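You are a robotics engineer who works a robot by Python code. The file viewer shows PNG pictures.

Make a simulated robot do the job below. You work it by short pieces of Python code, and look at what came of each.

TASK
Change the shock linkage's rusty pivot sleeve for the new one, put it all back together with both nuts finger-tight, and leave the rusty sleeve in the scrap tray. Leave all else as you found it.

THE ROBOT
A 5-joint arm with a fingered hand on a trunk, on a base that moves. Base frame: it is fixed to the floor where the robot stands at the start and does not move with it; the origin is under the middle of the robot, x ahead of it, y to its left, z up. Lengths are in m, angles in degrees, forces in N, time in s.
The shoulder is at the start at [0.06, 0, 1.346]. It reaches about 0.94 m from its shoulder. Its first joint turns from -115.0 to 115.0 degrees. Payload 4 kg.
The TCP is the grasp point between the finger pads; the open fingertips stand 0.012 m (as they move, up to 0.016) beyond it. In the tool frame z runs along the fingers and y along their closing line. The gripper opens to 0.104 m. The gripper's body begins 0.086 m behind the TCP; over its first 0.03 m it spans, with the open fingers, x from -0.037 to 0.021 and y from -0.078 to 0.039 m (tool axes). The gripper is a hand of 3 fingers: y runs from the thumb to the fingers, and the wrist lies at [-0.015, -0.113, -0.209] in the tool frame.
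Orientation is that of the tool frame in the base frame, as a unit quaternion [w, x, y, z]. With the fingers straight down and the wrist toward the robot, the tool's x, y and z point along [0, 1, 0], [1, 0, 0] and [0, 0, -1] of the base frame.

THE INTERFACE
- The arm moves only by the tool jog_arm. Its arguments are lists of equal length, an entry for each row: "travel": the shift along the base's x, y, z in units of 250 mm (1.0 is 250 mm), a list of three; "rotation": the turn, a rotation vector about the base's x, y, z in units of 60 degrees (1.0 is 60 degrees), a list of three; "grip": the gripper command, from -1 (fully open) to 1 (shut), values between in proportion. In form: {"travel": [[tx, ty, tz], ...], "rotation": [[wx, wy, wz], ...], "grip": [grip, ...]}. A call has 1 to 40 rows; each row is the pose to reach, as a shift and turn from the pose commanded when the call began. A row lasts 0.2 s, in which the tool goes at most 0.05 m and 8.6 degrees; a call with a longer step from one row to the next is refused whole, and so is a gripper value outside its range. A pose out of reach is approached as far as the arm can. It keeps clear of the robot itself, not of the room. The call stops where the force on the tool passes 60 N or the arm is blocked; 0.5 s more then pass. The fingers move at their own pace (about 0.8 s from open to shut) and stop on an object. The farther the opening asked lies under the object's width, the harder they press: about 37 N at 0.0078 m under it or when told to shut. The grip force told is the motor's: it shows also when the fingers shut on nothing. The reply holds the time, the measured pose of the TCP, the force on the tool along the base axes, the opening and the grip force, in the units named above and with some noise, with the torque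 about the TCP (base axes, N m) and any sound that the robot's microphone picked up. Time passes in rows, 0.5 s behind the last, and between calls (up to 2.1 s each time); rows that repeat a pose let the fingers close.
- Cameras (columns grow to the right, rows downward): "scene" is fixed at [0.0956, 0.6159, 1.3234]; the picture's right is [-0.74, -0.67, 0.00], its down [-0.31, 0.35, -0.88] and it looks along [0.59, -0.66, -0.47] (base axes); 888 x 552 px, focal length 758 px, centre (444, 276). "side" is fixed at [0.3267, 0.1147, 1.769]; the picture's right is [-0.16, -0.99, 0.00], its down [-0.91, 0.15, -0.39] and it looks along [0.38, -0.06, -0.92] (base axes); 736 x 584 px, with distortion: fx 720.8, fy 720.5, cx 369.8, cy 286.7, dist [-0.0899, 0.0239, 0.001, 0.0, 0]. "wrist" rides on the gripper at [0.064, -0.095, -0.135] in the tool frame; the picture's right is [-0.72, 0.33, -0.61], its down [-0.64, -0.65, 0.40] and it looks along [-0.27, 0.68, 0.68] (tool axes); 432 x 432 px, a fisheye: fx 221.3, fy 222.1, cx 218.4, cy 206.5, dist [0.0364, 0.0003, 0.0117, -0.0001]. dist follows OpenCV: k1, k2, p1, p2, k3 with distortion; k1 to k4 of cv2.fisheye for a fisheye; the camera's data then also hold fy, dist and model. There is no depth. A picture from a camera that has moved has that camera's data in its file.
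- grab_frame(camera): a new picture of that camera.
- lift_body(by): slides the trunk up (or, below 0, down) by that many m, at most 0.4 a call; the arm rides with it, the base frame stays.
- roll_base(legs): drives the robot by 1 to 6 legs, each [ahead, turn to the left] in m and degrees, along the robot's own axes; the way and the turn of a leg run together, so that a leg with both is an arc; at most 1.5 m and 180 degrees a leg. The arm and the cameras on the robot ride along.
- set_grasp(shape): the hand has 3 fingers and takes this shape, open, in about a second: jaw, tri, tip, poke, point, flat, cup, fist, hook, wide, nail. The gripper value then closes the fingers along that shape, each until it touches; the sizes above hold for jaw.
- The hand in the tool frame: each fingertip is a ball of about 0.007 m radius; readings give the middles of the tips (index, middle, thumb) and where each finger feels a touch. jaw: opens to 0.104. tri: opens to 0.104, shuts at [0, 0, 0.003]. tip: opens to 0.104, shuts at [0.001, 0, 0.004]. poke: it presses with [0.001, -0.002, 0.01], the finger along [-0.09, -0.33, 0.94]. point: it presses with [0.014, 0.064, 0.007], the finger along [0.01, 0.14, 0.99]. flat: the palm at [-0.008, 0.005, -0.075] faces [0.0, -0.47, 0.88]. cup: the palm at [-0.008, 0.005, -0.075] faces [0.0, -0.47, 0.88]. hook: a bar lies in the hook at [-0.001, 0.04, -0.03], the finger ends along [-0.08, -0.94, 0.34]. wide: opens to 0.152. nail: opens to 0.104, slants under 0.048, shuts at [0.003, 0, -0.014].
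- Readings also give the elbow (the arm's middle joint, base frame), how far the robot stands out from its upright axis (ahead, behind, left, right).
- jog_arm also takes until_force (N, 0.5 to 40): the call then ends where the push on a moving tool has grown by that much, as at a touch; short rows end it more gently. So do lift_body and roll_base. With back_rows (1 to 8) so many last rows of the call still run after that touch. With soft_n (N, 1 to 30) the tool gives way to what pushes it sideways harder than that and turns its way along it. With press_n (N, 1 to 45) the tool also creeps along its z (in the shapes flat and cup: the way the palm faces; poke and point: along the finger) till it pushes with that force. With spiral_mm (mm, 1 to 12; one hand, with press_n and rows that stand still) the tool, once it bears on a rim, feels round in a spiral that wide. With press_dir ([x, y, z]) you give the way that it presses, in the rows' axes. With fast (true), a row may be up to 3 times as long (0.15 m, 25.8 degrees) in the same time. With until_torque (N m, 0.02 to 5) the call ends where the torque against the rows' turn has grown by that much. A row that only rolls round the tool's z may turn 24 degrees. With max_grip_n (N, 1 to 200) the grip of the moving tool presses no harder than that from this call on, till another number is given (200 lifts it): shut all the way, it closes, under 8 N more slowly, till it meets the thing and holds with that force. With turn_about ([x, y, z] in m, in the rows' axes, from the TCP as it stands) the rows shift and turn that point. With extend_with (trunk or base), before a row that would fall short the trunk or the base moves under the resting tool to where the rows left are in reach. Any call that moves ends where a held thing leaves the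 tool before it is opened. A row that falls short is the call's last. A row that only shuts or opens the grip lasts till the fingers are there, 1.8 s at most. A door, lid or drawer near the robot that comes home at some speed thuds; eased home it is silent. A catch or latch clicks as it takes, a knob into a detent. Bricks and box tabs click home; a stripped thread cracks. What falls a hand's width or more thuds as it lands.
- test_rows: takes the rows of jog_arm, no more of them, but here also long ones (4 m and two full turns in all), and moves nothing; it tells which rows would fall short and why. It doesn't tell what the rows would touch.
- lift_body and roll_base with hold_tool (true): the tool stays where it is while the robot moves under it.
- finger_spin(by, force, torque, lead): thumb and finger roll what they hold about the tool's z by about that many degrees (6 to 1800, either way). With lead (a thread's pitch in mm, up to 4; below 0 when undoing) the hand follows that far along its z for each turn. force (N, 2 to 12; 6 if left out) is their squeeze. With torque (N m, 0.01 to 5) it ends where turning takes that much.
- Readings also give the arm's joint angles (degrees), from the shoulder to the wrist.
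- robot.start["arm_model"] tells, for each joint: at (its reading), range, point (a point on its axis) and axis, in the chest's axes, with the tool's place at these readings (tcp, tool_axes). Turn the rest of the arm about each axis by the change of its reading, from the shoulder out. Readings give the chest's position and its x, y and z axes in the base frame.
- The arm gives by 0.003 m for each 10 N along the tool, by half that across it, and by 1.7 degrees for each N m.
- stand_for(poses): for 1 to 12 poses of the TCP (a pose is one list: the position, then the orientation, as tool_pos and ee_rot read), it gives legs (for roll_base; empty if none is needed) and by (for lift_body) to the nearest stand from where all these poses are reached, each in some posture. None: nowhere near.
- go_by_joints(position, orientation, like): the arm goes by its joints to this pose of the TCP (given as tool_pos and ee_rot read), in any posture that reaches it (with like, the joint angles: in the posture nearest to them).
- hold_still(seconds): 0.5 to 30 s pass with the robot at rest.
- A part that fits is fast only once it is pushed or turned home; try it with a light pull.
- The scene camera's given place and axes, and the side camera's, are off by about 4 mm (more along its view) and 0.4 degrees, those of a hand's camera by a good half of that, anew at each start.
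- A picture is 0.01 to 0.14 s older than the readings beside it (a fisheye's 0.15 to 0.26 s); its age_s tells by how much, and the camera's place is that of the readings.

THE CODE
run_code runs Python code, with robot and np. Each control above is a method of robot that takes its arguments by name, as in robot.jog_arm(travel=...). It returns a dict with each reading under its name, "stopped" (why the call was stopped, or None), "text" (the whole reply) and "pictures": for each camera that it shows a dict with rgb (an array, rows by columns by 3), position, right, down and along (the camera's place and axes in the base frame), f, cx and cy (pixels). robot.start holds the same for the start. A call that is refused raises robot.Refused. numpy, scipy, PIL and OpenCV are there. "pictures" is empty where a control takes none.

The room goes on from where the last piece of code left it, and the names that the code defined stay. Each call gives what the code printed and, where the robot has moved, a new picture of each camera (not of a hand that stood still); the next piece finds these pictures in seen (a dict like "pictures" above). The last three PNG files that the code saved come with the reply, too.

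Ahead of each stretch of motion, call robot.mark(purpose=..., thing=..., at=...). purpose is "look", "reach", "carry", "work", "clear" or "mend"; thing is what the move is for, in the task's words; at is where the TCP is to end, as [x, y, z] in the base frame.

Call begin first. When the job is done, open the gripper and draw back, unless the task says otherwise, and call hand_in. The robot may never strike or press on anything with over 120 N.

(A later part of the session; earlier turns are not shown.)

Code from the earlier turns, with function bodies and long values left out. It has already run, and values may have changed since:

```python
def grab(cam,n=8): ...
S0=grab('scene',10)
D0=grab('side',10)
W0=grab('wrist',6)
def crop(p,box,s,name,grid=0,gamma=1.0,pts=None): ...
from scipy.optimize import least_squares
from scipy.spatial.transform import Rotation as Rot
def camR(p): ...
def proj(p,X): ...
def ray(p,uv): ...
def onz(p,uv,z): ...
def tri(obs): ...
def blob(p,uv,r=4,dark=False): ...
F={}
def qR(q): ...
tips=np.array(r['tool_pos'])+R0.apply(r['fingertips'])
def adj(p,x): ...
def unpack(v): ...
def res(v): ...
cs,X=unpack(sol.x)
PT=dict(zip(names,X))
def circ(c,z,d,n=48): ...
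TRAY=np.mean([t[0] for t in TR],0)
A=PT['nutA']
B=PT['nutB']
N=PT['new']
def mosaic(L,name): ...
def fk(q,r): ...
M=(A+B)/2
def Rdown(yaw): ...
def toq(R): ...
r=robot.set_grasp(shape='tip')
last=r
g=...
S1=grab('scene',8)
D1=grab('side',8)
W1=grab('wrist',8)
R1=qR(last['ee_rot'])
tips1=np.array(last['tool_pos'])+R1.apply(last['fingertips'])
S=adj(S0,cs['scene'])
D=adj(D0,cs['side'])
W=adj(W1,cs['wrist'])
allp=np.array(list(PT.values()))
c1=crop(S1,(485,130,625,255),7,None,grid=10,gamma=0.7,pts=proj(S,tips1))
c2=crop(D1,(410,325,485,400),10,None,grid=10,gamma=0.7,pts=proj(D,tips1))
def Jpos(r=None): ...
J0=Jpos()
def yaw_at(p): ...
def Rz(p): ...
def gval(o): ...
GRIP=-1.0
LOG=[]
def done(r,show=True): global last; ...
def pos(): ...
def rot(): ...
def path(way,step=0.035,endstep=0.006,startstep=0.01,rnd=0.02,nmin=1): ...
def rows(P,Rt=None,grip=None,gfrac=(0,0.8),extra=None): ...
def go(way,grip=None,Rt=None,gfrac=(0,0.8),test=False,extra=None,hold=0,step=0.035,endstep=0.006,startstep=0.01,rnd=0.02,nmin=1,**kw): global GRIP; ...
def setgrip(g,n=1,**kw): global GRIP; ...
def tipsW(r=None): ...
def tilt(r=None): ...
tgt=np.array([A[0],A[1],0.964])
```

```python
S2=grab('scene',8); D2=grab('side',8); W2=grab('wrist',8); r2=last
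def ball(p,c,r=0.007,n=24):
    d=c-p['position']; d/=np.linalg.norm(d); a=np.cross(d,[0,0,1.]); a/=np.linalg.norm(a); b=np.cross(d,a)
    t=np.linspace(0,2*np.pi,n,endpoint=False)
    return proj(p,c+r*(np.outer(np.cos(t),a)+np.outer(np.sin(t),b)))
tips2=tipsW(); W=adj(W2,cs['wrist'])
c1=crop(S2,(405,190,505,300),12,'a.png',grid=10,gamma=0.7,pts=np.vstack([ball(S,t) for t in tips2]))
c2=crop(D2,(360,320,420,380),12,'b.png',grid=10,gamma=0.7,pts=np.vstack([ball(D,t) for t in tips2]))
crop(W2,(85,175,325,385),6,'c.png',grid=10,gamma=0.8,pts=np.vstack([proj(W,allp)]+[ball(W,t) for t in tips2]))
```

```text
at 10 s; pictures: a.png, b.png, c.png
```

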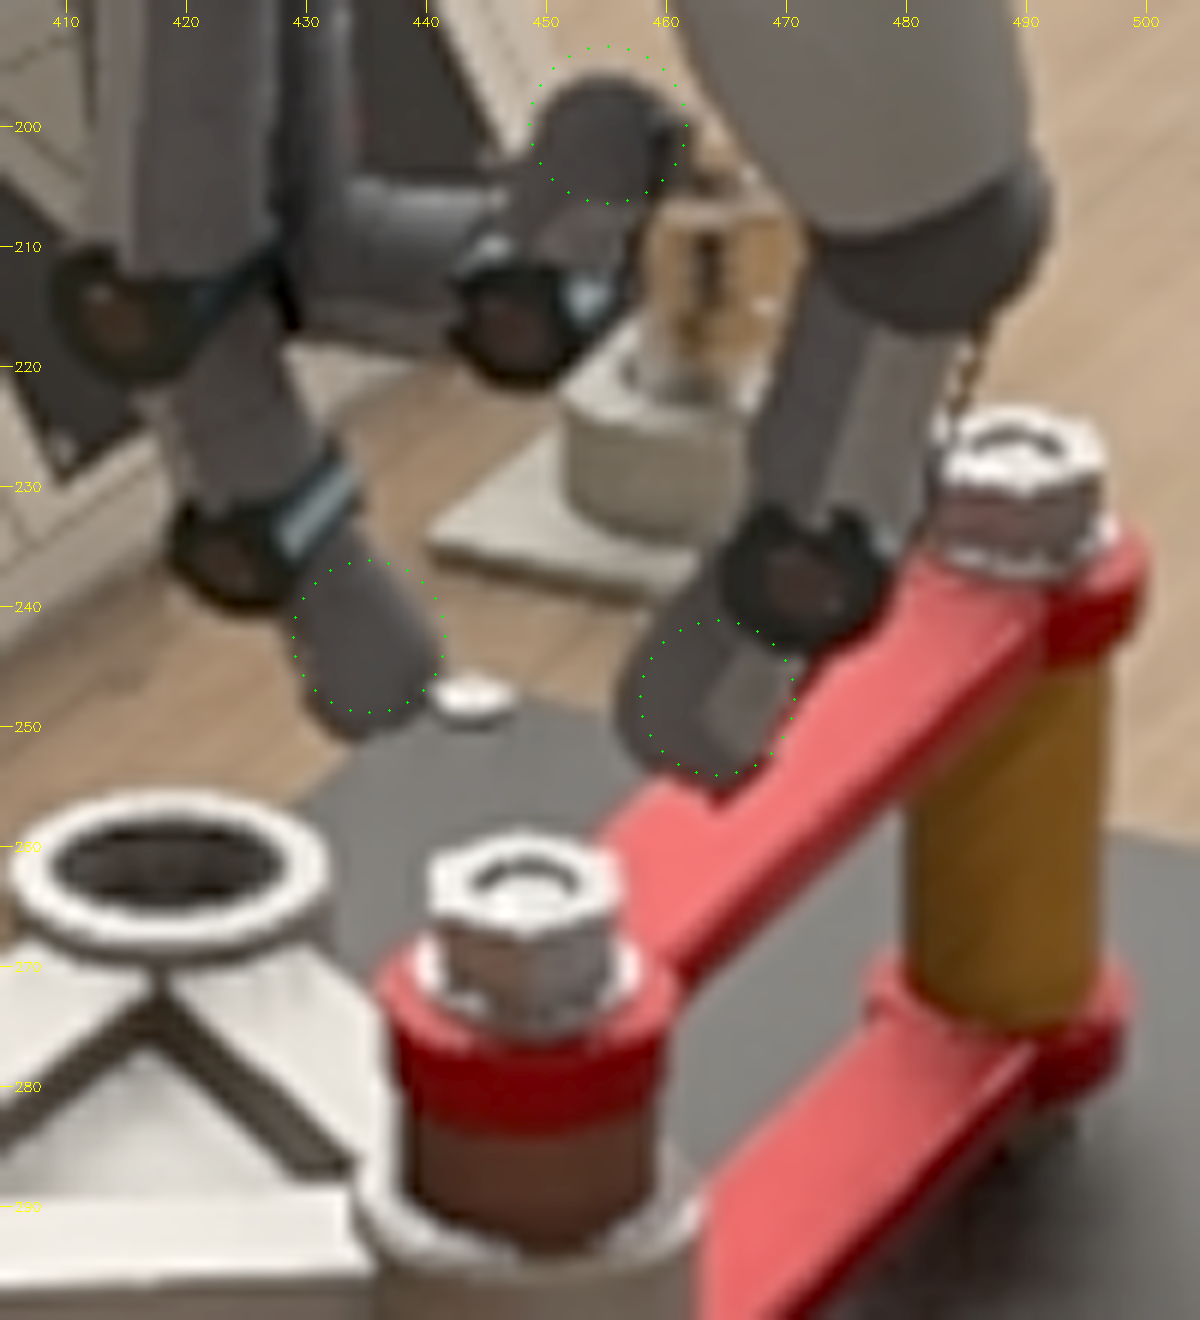

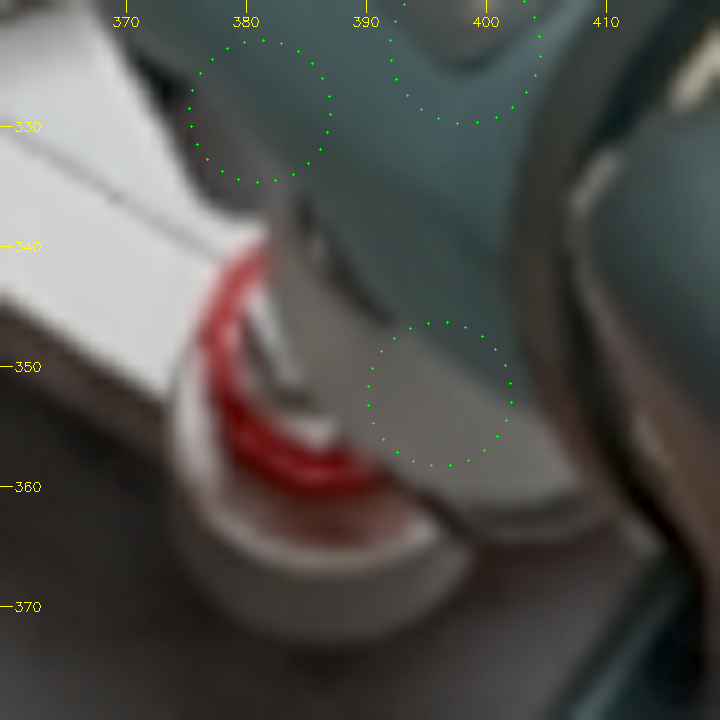

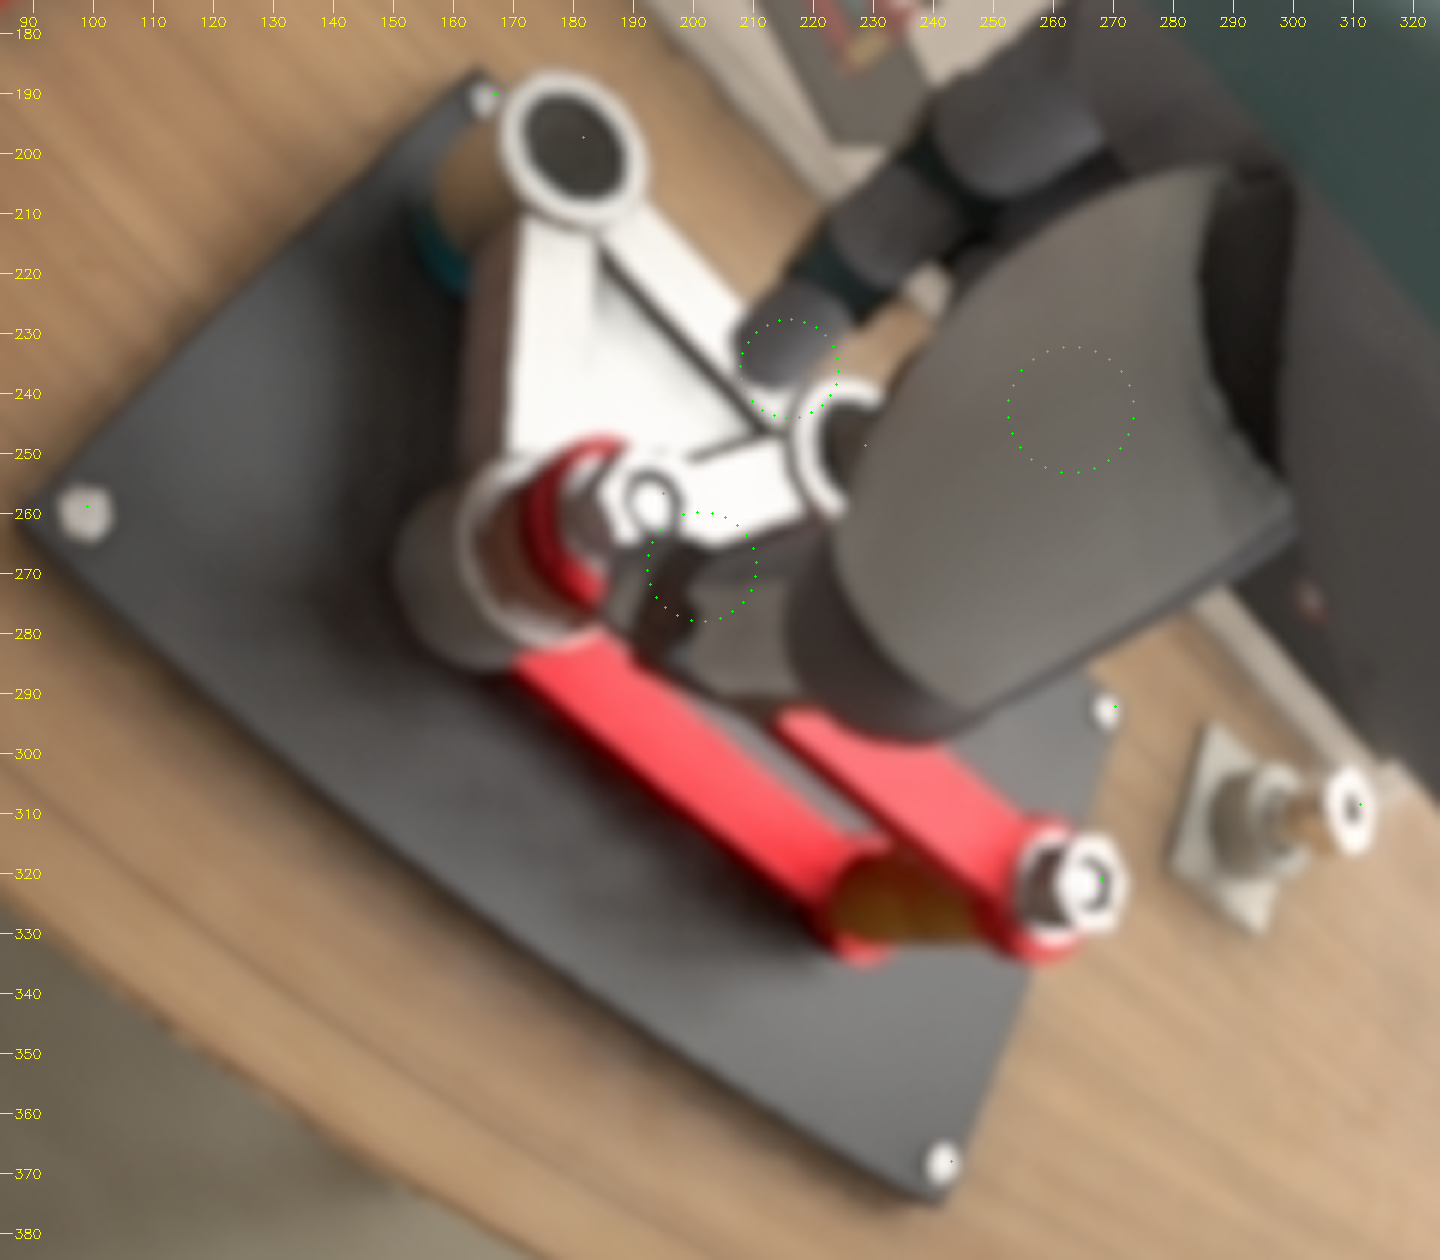

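```python
r=done(robot.hold_still(seconds=0.5))
S2=grab('scene',8); D2=grab('side',8); W2=grab('wrist',8); r2=last
tips2=tipsW(); W=adj(W2,cs['wrist'])
c1=crop(S2,(405,190,505,300),8,None,grid=10,gamma=0.7,pts=np.vstack([ball(S,t) for t in tips2]))
c2=crop(W2,(160,200,260,300),8,None,grid=10,gamma=0.8,pts=np.vstack([proj(W,allp)]+[ball(W,t) for t in tips2]))
mosaic([c1,c2],'a.png')
```

```text
time_s: 11.0 | tool_pos: [0.5973, 0.0499, 0.9638] | ee_rot: [0.002, 0.566, 0.824, 0.001] | ft_force: [-0.5, 0.1, 0.1] | mean force: [-0.11, 0.34, 0.14] | ft_torque: [0.0, -0.02, -0.01] | opening: 0.0348 | grasp_force: 0.1 | fingertips: [[0.0001, 0.0236, 0.004], [-0.0096, -0.0038, -0.0475], [0.0001, -0.0262, 0.0025]]
at 11 s; pictures: scene, wrist, side, a.png
```

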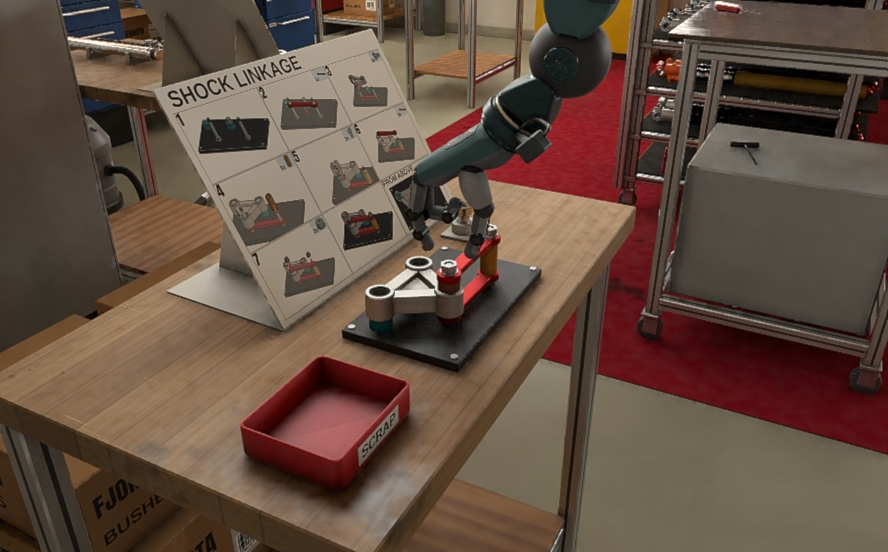

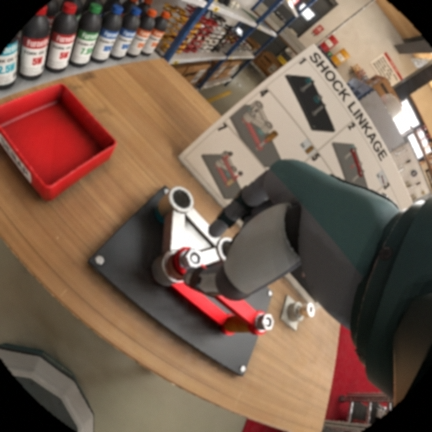

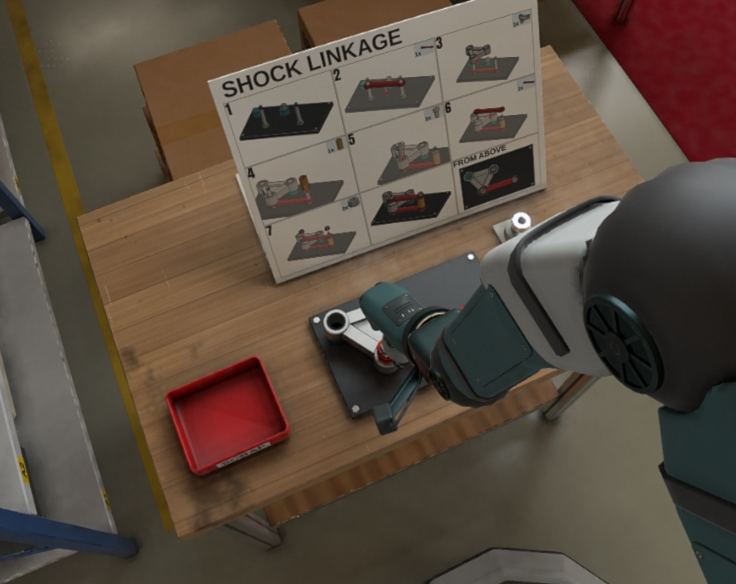

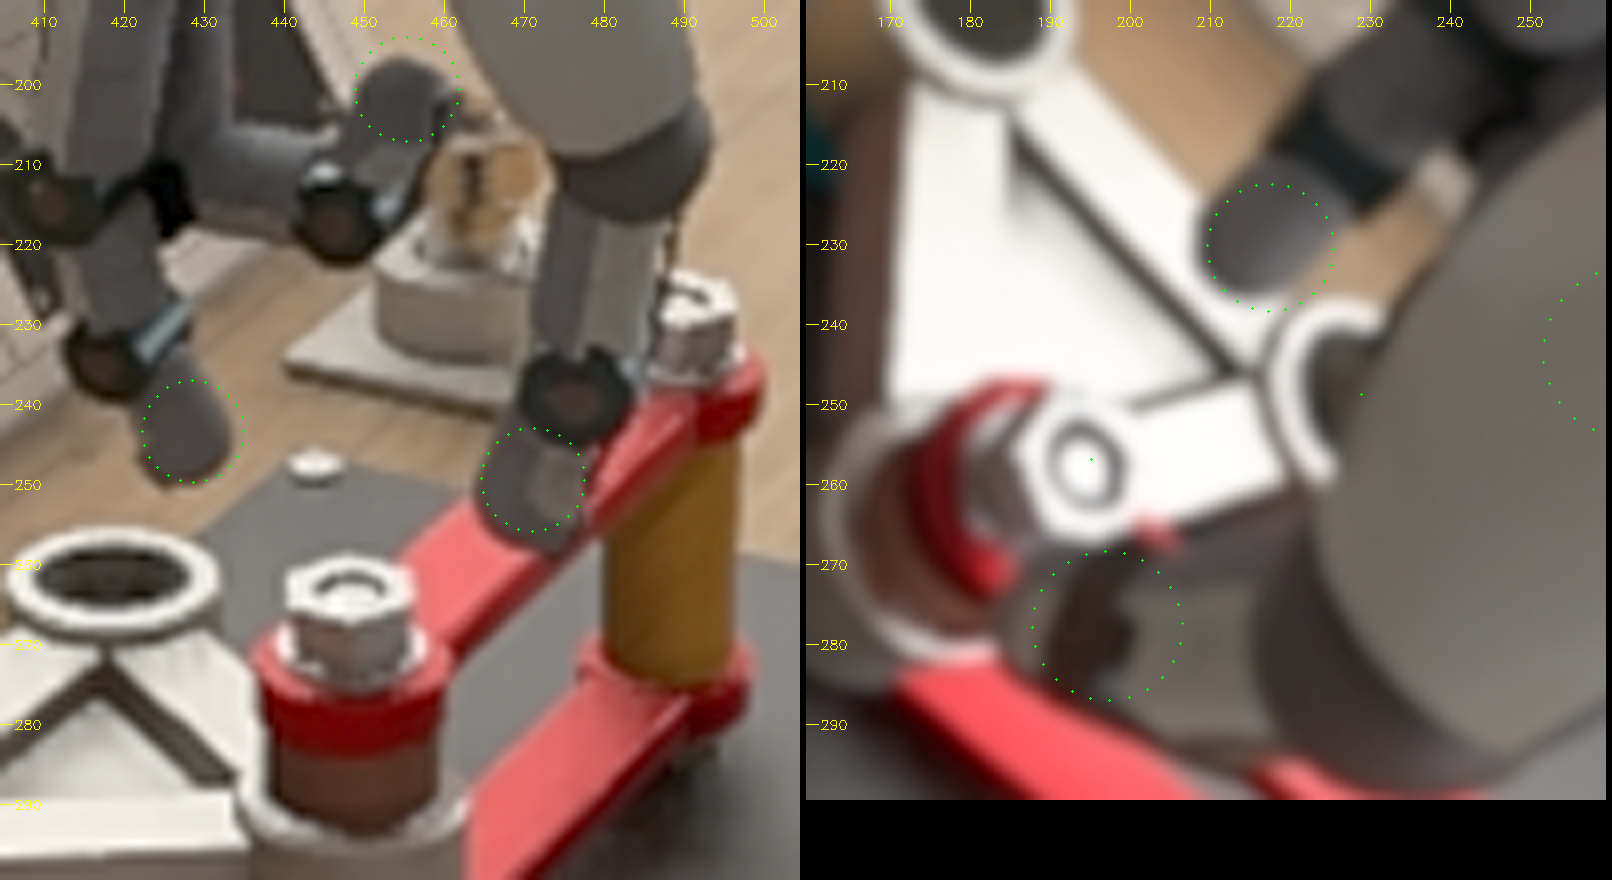

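```python
c=crop(W2,(85,175,325,385),6,'c.png',grid=10,gamma=1.2)
VW={'W0':W0,'W1':W1,'W2':W2}
OBS=[]
for k,o in F.items():
    for c,uv in o.items(): OBS.append((k,{'side':'D','scene':'S','wrist':'W0'}[c],np.array(uv,float),0.25 if c!='wrist' else 0.5))
new_obs=[('b_nl','W1',blob(W1,(86,257),5)),('b_nr','W1',blob(W1,(215.6,340.5),5)),('r1','W1',blob(W1,(137,213),6,True)),('r2','W1',blob(W1,(176.5,245.7),6,True)),('nutA','W1',(157.6,236.3)),
 ('b_nl','W2',blob(W2,(99,260),7)),('b_nr','W2',blob(W2,(242,368),6)),('b_fl','W2',blob(W2,(165.5,191),3)),('b_fr','W2',blob(W2,(269.3,293),4)),('r1','W2',blob(W2,(180.5,199),11,True)),('new','W2',blob(W2,(310.2,309.2),3,True)),('nutA','W2',(194.6,257.5))]
for k,v,uv in new_obs: print(k,v,np.round(uv,2),proj(adj(VW[v],cs['wrist']),PT[k])[0]-uv)
```

```text
b_nl W1 [ 86.14 257.35] [ 0.0233 -2.0788]
b_nr W1 [215.68 340.58] [ 0.4543 -1.0508]
r1 W1 [137.59 213.25] [ 0.6319 -1.4042]
r2 W1 [176.73 245.34] [ 0.4707 -1.3213]
nutA W1 [157.6 236.3] [ 0.3876 -1.9844]
b_nl W2 [ 99.51 259.74] [-0.3245 -0.7215]
b_nr W2 [242.74 368.35] [ 0.5702 -0.2147]
b_fl W2 [166.01 190.58] [ 1.0588 -0.2199]
b_fr W2 [269.87 292.84] [ 0.594  -0.4407]
r1 W2 [181.14 198.5 ] [ 0.6869 -0.9384]
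new W2 [310.52 309.  ] [ 0.8934 -0.3947]
nutA W2 [194.6 257.5] [ 0.5689 -0.6   ]
at 11 s; pictures: c.png
```

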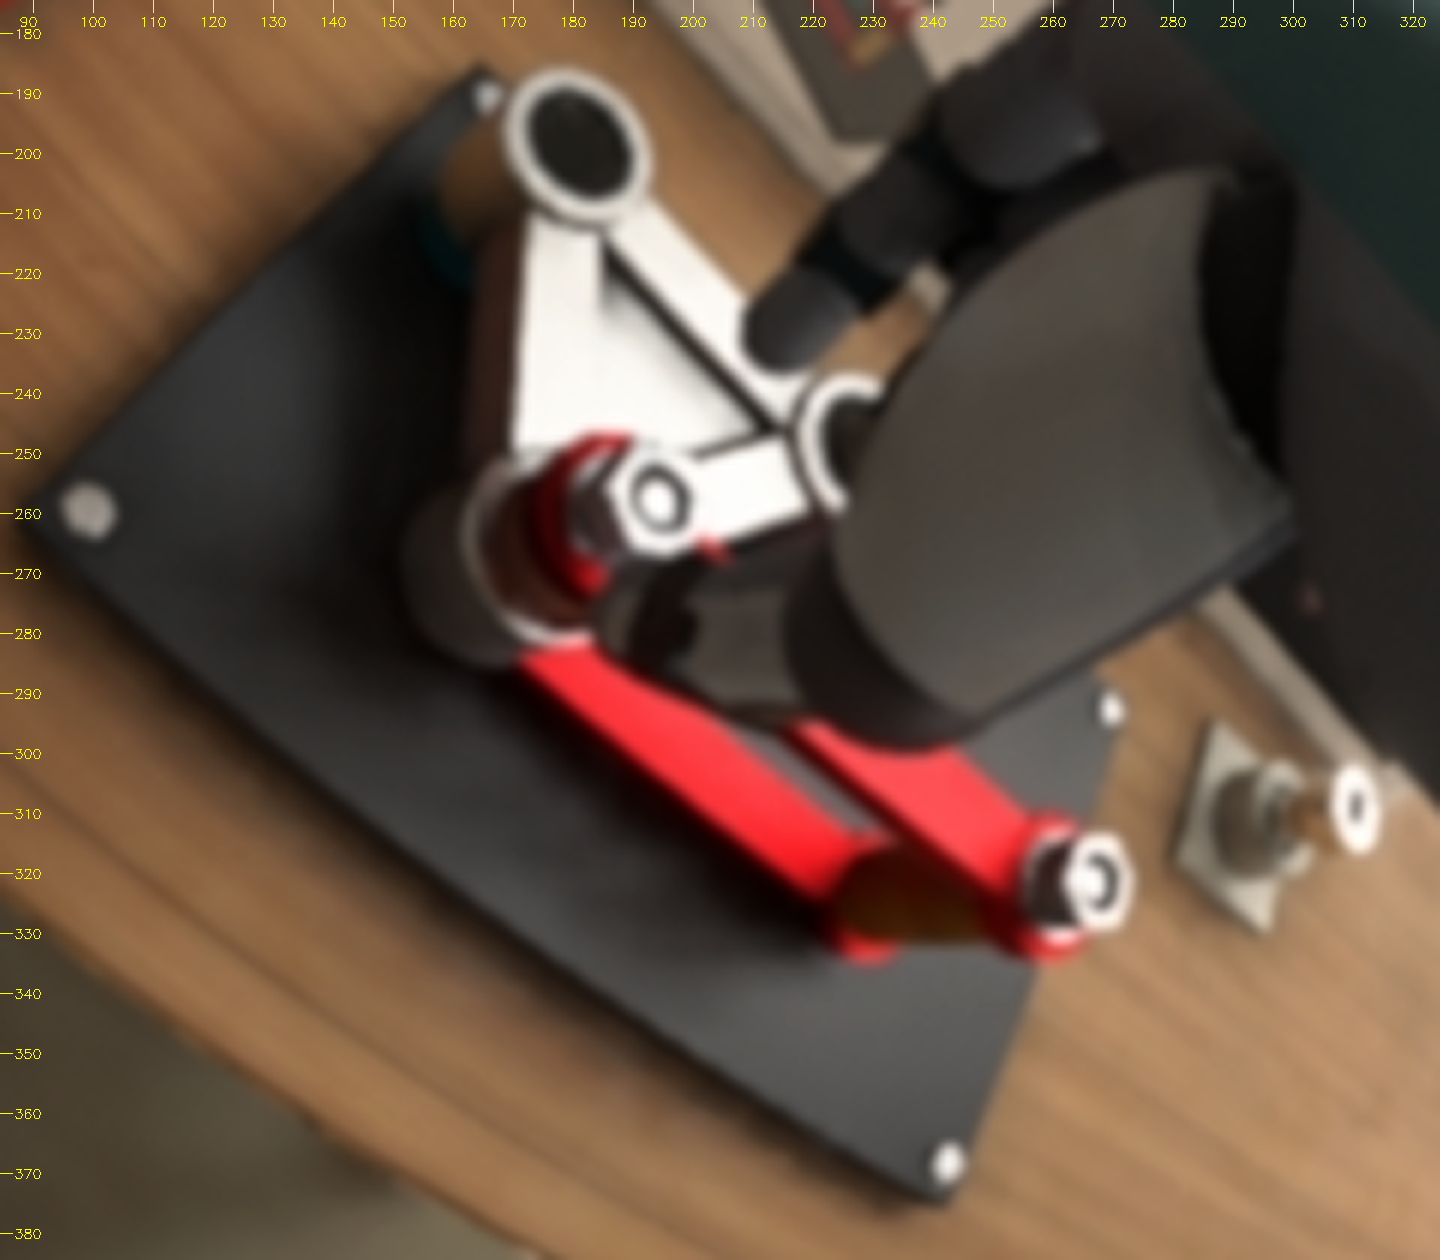

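```python
OBS+= [(k,v,np.array(uv,float),0.4) for k,v,uv in new_obs]+[('nutB','W2',np.array([267.5,321.6]),0.4)]
KN=[('S',tips[0],(527.7,190.3),1.2,0),('S',tips[2],(617.5,271.5),1.5,0),('D',tips[0],(416.6,393.0),1.5,0),
    ('W0',tips[0],(222.5,199.5),1.5,0),('W0',tips[1],(235,211),1.5,0),
    ('S',tips1[0],(500.8,171.8),1.0,1),('S',tips1[2],(592,238),1.0,1),('S',tips1[1],(574.5,170.5),1.2,1),('D',tips1[0],(431,342.8),1.0,1),('W1',tips1[0],(226.5,203),1.5,1),
    ('S',tips2[0],(427.4,243.9),0.8,1),('S',tips2[2],(470.3,250.3),0.8,1),('S',tips2[1],(454.5,202.5),1.0,1),('W2',tips2[0],(216.2,229.5),1.0,1)]
def bundle(show=True):
    global cs,PT,S,D
    nm=list(PT); 
    def mk(v):
        c={'scene':v[0:6],'side':v[6:12],'wrist':v[12:18]}; o=v[18:22]; X=v[22:].reshape(-1,3)
        To=Rot.from_euler('z',o[3]); f=lambda x:To.apply(x)+o[:3]
        C={'S':adj(S0,c['scene']),'D':adj(D0,c['side'])}
        for k,w in VW.items():
            if k=='W0':
                w=dict(w); w['position']=f(w['position'])
                for a in('right','down','along'): w[a]=To.apply(w[a])
            C[k]=adj(w,c['wrist'])
        return c,o,dict(zip(nm,X)),C,f
    def res(v):
        c,o,X,C,f=mk(v); r=[]
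        for k,s in (('scene',1),('side',1),('wrist',0.6)):
            r+=list(c[k][:3]/(np.array([.003,.003,.005])*s))+list(c[k][3:]/np.radians(0.3*s))
        r+=list(o/np.array([.002,.002,.0007,.004]))
        for k,vw,uv,s in OBS: r+=list((proj(C[vw],X[k])[0]-uv)/s)
        for vw,x,uv,s,ep in KN: r+=list((proj(C[vw],x if ep else f(x))[0]-uv)/s)
        r+=[(X['b_fl'][2]-X[k][2])/2e-4 for k in('b_nl','b_fr','b_nr')]+[(X['nutA'][2]-X['nutB'][2])/3e-4,(X['r1'][2]-X['r2'][2])/3e-4]
        return np.array(r)
    sol=least_squares(res,np.r_[cs['scene'],cs['side'],cs['wrist'],np.zeros(4),np.array([PT[k] for k in nm]).ravel()],x_scale=1e-3)
    cs,o,PT,C,f=mk(sol.x); S=C['S']; D=C['D']
    sd=np.sqrt(np.diag(np.linalg.inv(sol.jac.T@sol.jac)))[22:].reshape(-1,3)
    if show:
        print(sol.cost,len(sol.fun),cs,o)
        for k,s in zip(nm,sd): print(k,PT[k],np.round(s*1000,2))
        print([(vw,np.round(proj(C[vw],x if ep else f(x))[0]-uv,1).tolist()) for vw,x,uv,s,ep in KN])
bundle()
print(np.linalg.norm(PT['nutA']-PT['nutB']))
```

```text
29.07143017920906 129 {'scene': array([ 0.0011, -0.0035,  0.0015,  0.0028,  0.0013,  0.0025]), 'side': array([-0.0004, -0.0008, -0.0013, -0.0068,  0.0004,  0.0011]), 'wrist': array([ 0.0018, -0.0013, -0.004 , -0.0016, -0.0011, -0.0027])} [-0.0013 -0.0005 -0.0007  0.0001]
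b_fl [0.6744 0.1313 0.8626] [0.78 0.63 0.71]
b_nl [0.5463 0.0974 0.8625] [0.59 0.6  0.7 ]
b_fr [ 0.7332 -0.094   0.8626] [1.01 0.92 0.73]
b_nr [ 0.6052 -0.1273  0.8626] [0.79 0.94 0.71]
nutA [0.5984 0.0484 0.9382] [0.58 0.53 0.55]
nutB [ 0.626  -0.0582  0.9384] [0.69 0.72 0.57]
new [ 0.7622 -0.1683  0.8954] [1.24 1.18 0.95]
r1 [0.6515 0.1058 0.9069] [0.68 0.57 0.66]
r2 [0.6687 0.0234 0.9068] [0.74 0.63 0.66]
[('S', [0.1, 1.3]), ('S', [-0.5, -0.5]), ('D', [-0.3, 3.7]), ('W0', [-1.4, 0.4]), ('W0', [-1.5, -1.3]), ('S', [-0.7, -0.4]), ('S', [-0.5, -1.2]), ('S', [-0.5, -0.9]), ('D', [-0.6, -0.0]), ('W1', [0.5, -0.3]), ('S', [0.9, -0.6]), ('S', [0.3, -1.0]), ('S', [0.5, -1.8]), ('W2', [-0.1, 0.5])]
0.11007893151253015
at 11 s; pictures: none, as the robot has not moved
```

```python
A=PT['nutA'].copy();B=PT['nutB'].copy();N=PT['new'].copy();M=(A+B)/2
PIN=np.array([0.0003,-0.0010,0.0032])
def tcp_for(c,pin=None):
    c=np.array(c,float); return c-Rz(c).apply(PIN if pin is None else pin)
t=tcp_for([A[0],A[1],0.9355]); print(t)
go([t],step=0.01,endstep=0.004,until_force=4)
print(tipsW())
S3=grab('scene',4); W3=grab('wrist',4)
c1=crop(S3,(405,215,495,300),9,None,grid=10,gamma=0.7,pts=np.vstack([ball(S,t) for t in tipsW()]))
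c2=crop(W3,(170,210,255,295),9,None,grid=10,gamma=0.9,pts=proj(adj(W3,cs['wrist']),np.vstack([A,circ(A,A[2],0.0185,12)])))
mosaic([c1,c2],'a.png')
```

```text
[0.5994 0.0485 0.9387]
time_s: 12.4 | tool_pos: [0.5986, 0.0493, 0.9399] | ee_rot: [-0.002, 0.572, 0.82, 0.0] | ft_force: [-0.1, 0.0, -0.8] | ft_torque: [0.01, 0.02, 0.0] | opening: 0.0349 | grasp_force: 0.0 | fingertips: [[0.0001, 0.0236, 0.004], [-0.0096, -0.0038, -0.0475], [0.0001, -0.0262, 0.0025]] | joints allow a turn about the tool's z of: [0.0, 0.0]
[[0.6207 0.0576 0.9358]
 [0.5985 0.0389 0.9874]
 [0.574  0.0404 0.9375]]
at 12 s; pictures: scene, wrist, side, a.png
```

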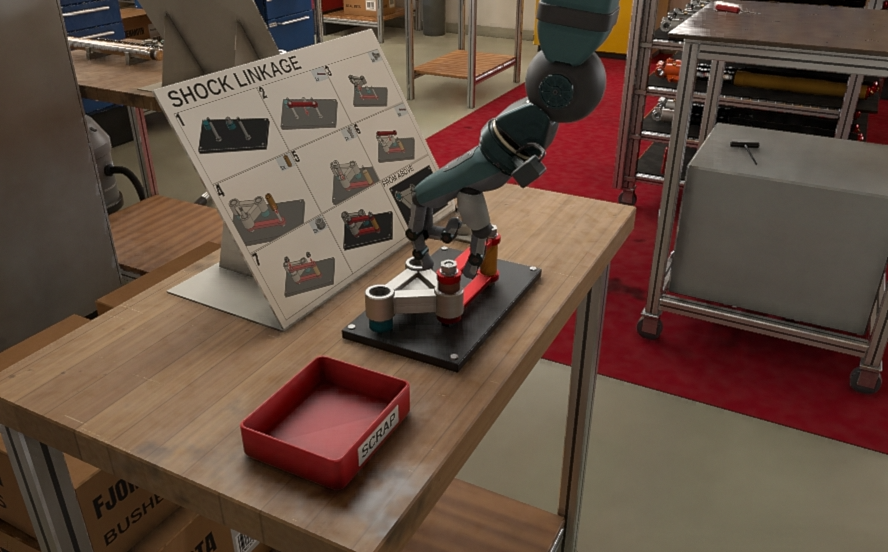

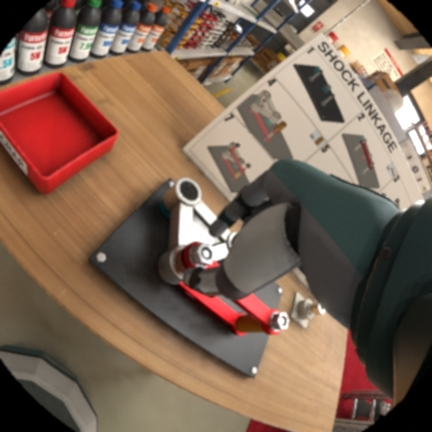

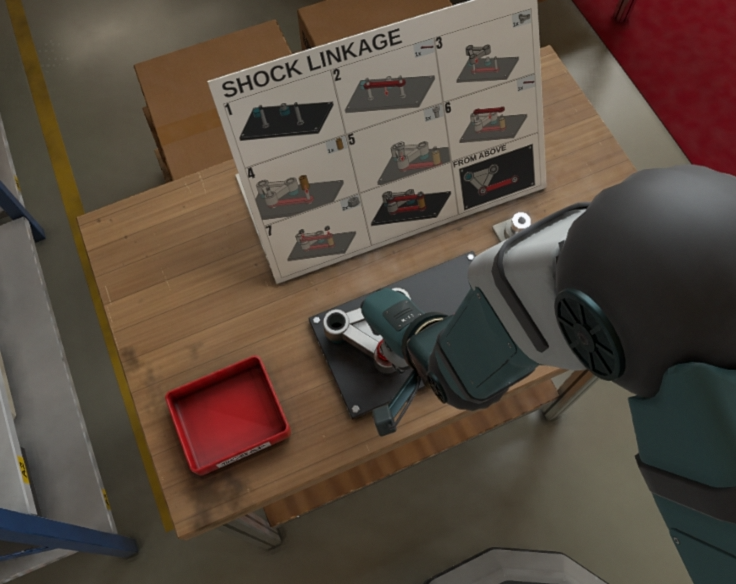

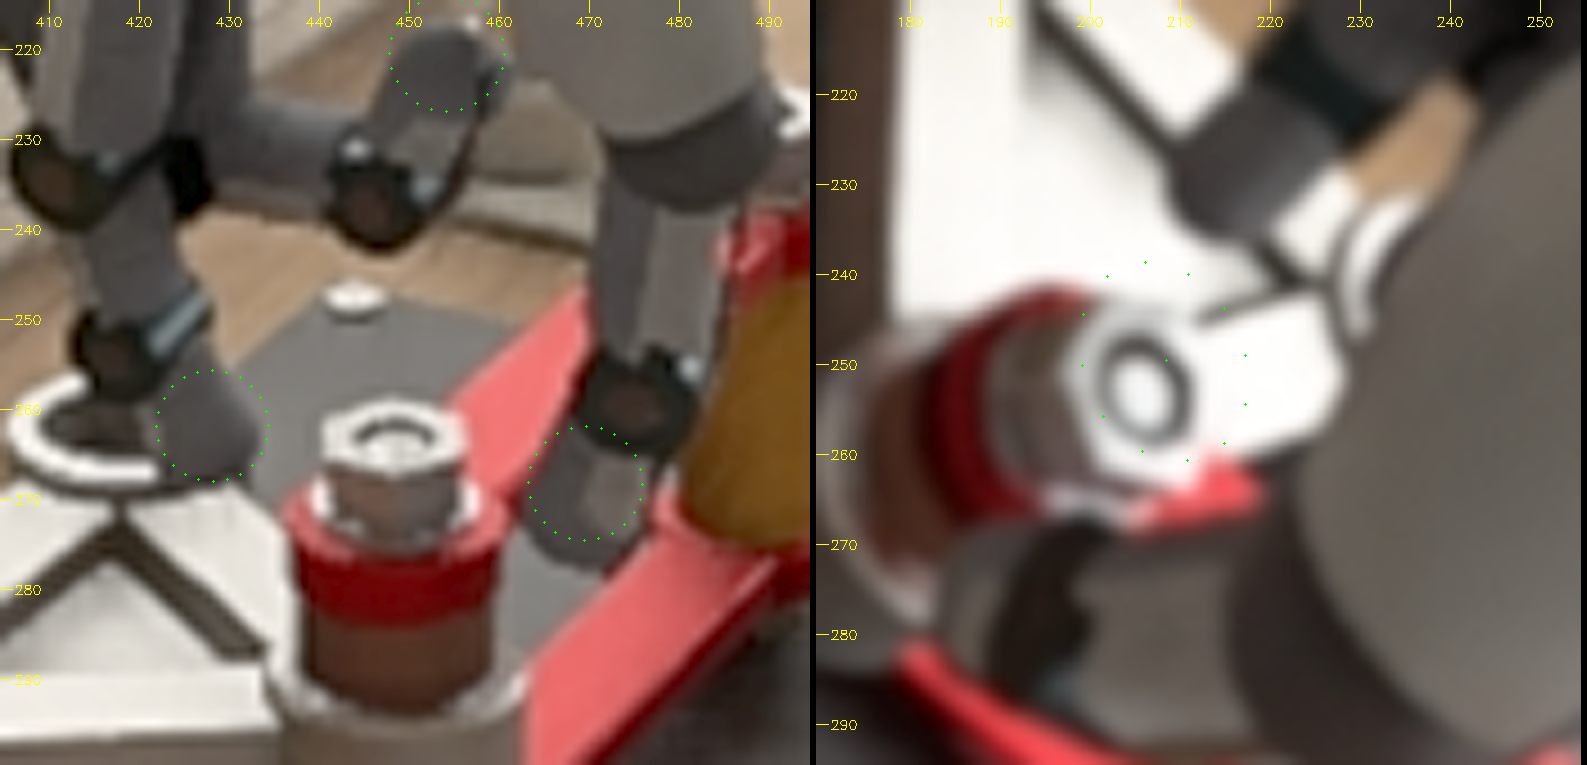

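```python
robot.mark(purpose='work',thing='left nut (undo it)',at=[0.599,0.049,0.948])
r=done(robot.finger_spin(by=-360,lead=-1.25))
def look(boxS,boxW=(170,210,255,295),sS=9,ptsS=None,ptsW=None,name='a.png',n=4,gS=0.7):
    global Sx,Wx
    Sx=grab('scene',n); Wx=grab('wrist',n)
    c1=crop(Sx,boxS,sS,None,grid=10,gamma=gS,pts=None if ptsS is None else proj(S,ptsS))
    c2=crop(Wx,boxW,max(2,int(780/(boxW[2]-boxW[0]))),None,grid=10,gamma=0.9,pts=None if ptsW is None else proj(adj(Wx,cs['wrist']),ptsW))
    mosaic([c1,c2],name)
look((405,215,495,300),ptsS=circ(A,A[2],0.0185,24),ptsW=circ(A,A[2],0.0185,12))
```

```text
time_s: 15.5 | tool_pos: [0.5985, 0.0505, 0.9412] | ee_rot: [-0.002, 0.571, 0.821, 0.0] | ft_force: [0.6, -1.1, -1.3] | mean force: [0.66, 0.37, 1.79] | ft_torque: [0.01, -0.05, 0.07] | opening: 0.002 | grasp_force: 8.7 | fingertips: [[0.0013, 0.0086, 0.0041], [-0.0093, -0.0019, -0.0581], [-0.0013, -0.012, 0.0031]] | touch: [[0.001, 0.0073, 0.0036], -, [-0.0009, -0.0097, 0.0026]] | fingers rolled: 0.0 | strokes: 0 | stopped: the wrist has no room to roll
at 16 s; pictures: scene, wrist, side, a.png
```

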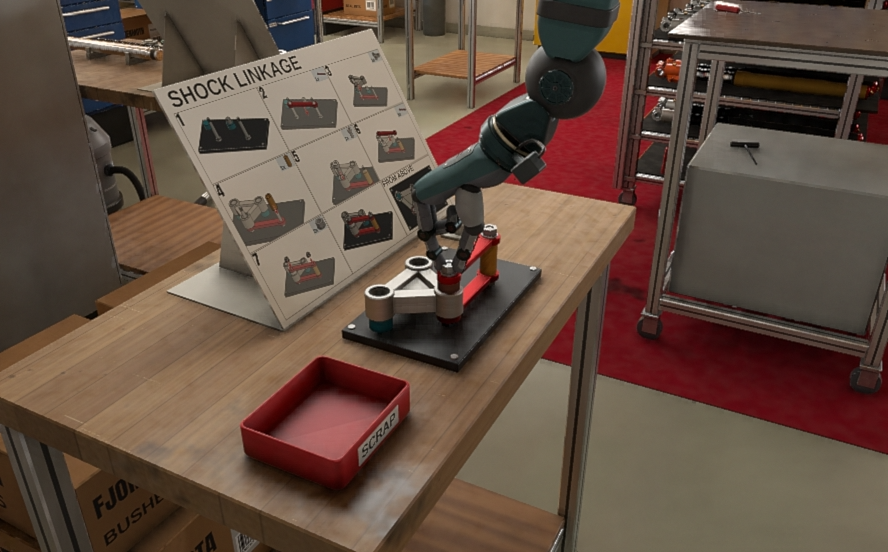

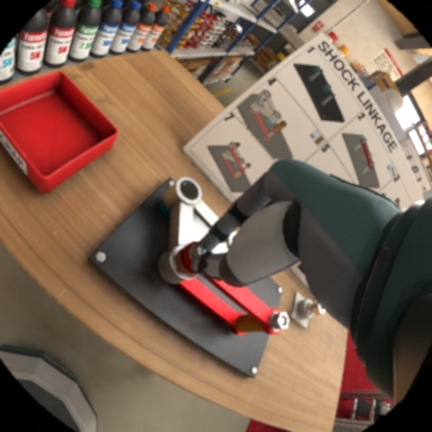

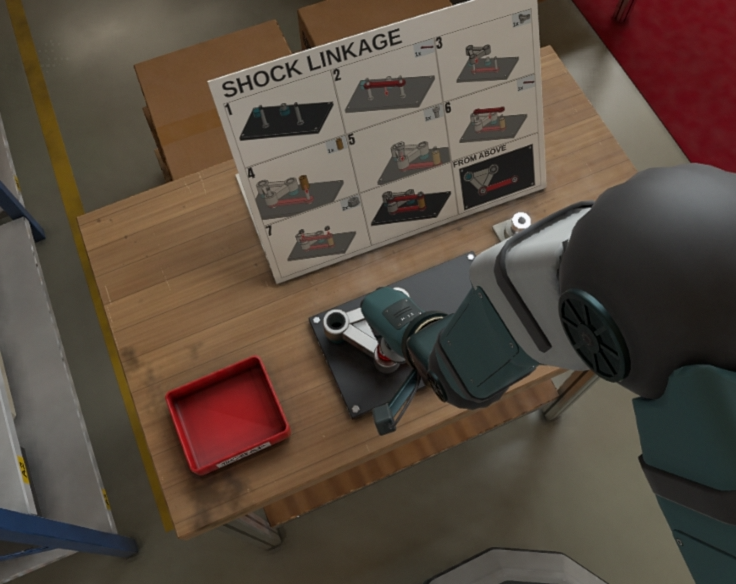

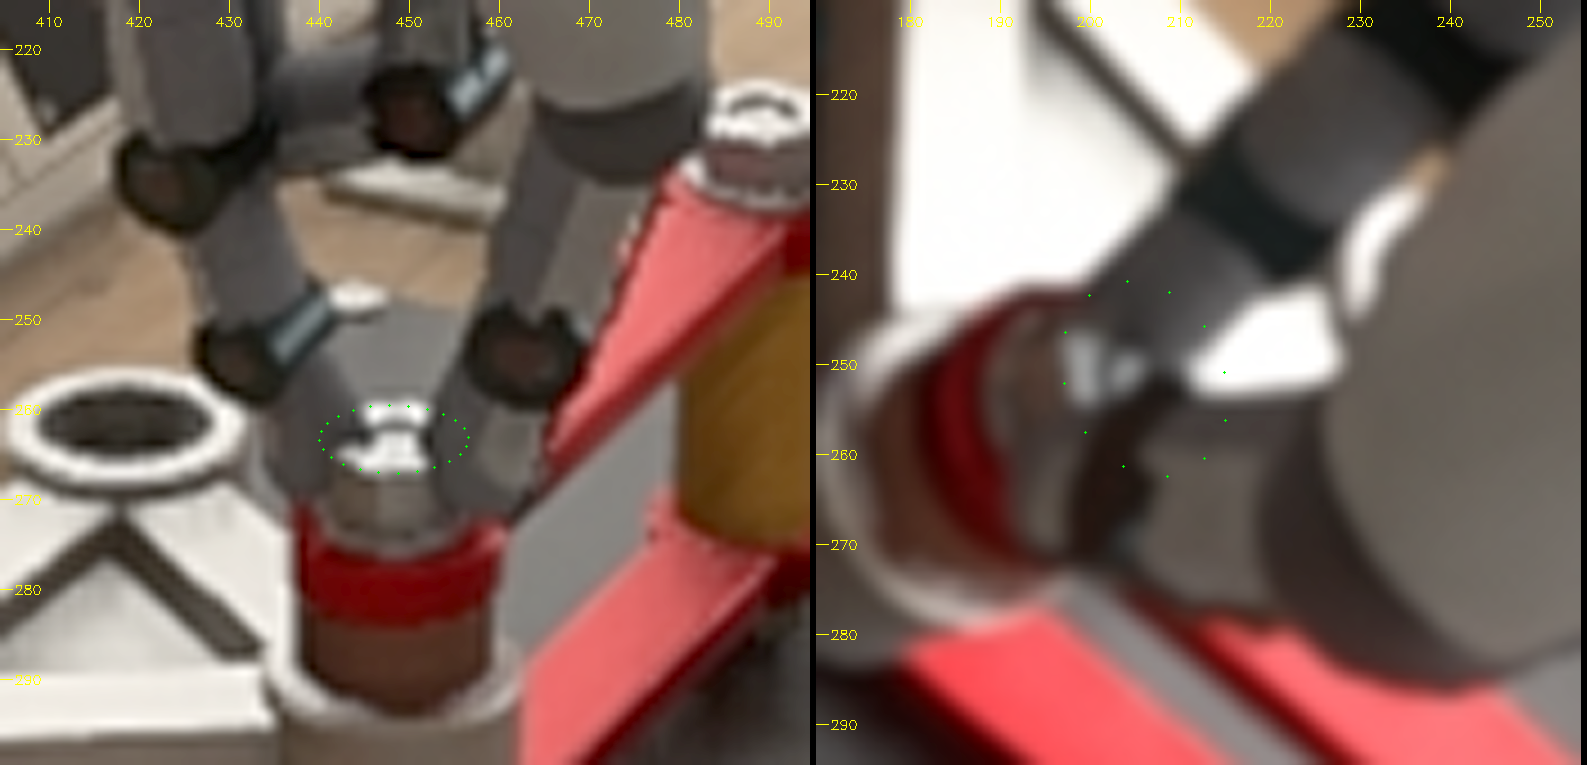

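```python
print(last['text']); print({k:v for k,v in last.items() if k not in('pictures','text')})
r=done(robot.hold_still(seconds=0.5))
look((420,235,480,290),sS=14,boxW=(175,225,235,285),ptsS=None,ptsW=None)
```

```text
time_s: 15.5
tool_pos: [0.5985, 0.0505, 0.9412]
ee_rot: [-0.002, 0.571, 0.821, 0.0]
ft_force: [0.6, -1.1, -1.3]
mean force: [0.66, 0.37, 1.79]
ft_torque: [0.01, -0.05, 0.07]
opening: 0.002
grasp_force: 8.7
shape: tip
fingertips: [[0.0013, 0.0086, 0.0041], [-0.0093, -0.0019, -0.0581], [-0.0013, -0.012, 0.0031]]
touch: [[0.001, 0.0073, 0.0036], -, [-0.0009, -0.0097, 0.0026]]
joint angles: [-4.8, 57.0, 0.0, 116.2, 0.0, -30.1, 0.2]
elbow: [0.4254, -0.0322, 1.4982]
trunk travel left (down, up): [-0.859, 0.131]
robot x, y, heading: [0.0833, -0.1539, 15.9]
stands out: [0.598, 0.286, 0.326, 0.326]
chest position: [0.0816, -0.1568, 1.3452]
chest axes: [[0.9622, 0.2724, -0.0002], [-0.2724, 0.9622, -0.0001], [0.0002, 0.0001, 1.0]]
fingers rolled: 0.0
strokes: 0
stopped: the wrist has no room to roll
{'stopped': 'the wrist has no room to roll', 'time_s': 15.5, 'tool_pos': [0.5985, 0.0505, 0.9412], 'ee_rot': [-0.002, 0.571, 0.821, 0.0], 'ft_force': [0.6, -1.1, -1.3], 'mean force': [0.66, 0.37, 1.79], 'ft_torque': [0.01, -0.05, 0.07], 'opening': 0.002, 'grasp_force': 8.7, 'shape': 'tip', 'fingertips': [[0.0013, 0.0086, 0.0041], [-0.0093, -0.0019, -0.0581], [-0.0013, -0.012, 0.0031]], 'touch': [[0.001, 0.0073, 0.0036], None, [-0.0009, -0.0097, 0.0026]], 'joint angles': [-4.8, 57.0, 0.0, 116.2, 0.0, -30.1, 0.2], 'elbow': [0.4254, -0.0322, 1.4982], 'trunk travel left (down, up)': [-0.859, 0.131], 'robot x, y, heading': [0.0833, -0.1539, 15.9], 'stands out': [0.598, 0.286, 0.326, 0.326], 'chest position': [0.0816, -0.1568, 1.3452], 'chest axes': [[0.9622, 0.2724, -0.0002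], [-0.2724, 0.9622, -0.0001], [0.0002, 0.0001, 1.0]], 'fingers rolled': 0.0, 'strokes': 0}
time_s: 16.0 | tool_pos: [0.5987, 0.0504, 0.9411] | ee_rot: [-0.001, 0.572, 0.82, 0.001] | ft_force: [-0.7, -0.4, -2.0] | mean force: [-0.06, -0.53, -1.89] | ft_torque: [0.07, -0.15, -0.06] | opening: 0.0013 | grasp_force: 36.8 | fingertips: [[0.0012, 0.0072, 0.0041], [-0.0088, -0.0025, -0.0566], [-0.0015, -0.0111, 0.0027]] | touch: [[0.0015, 0.0075, 0.0073], -, [-0.002, -0.0101, 0.0031]]
at 16 s; pictures: scene, wrist, side, a.png
```

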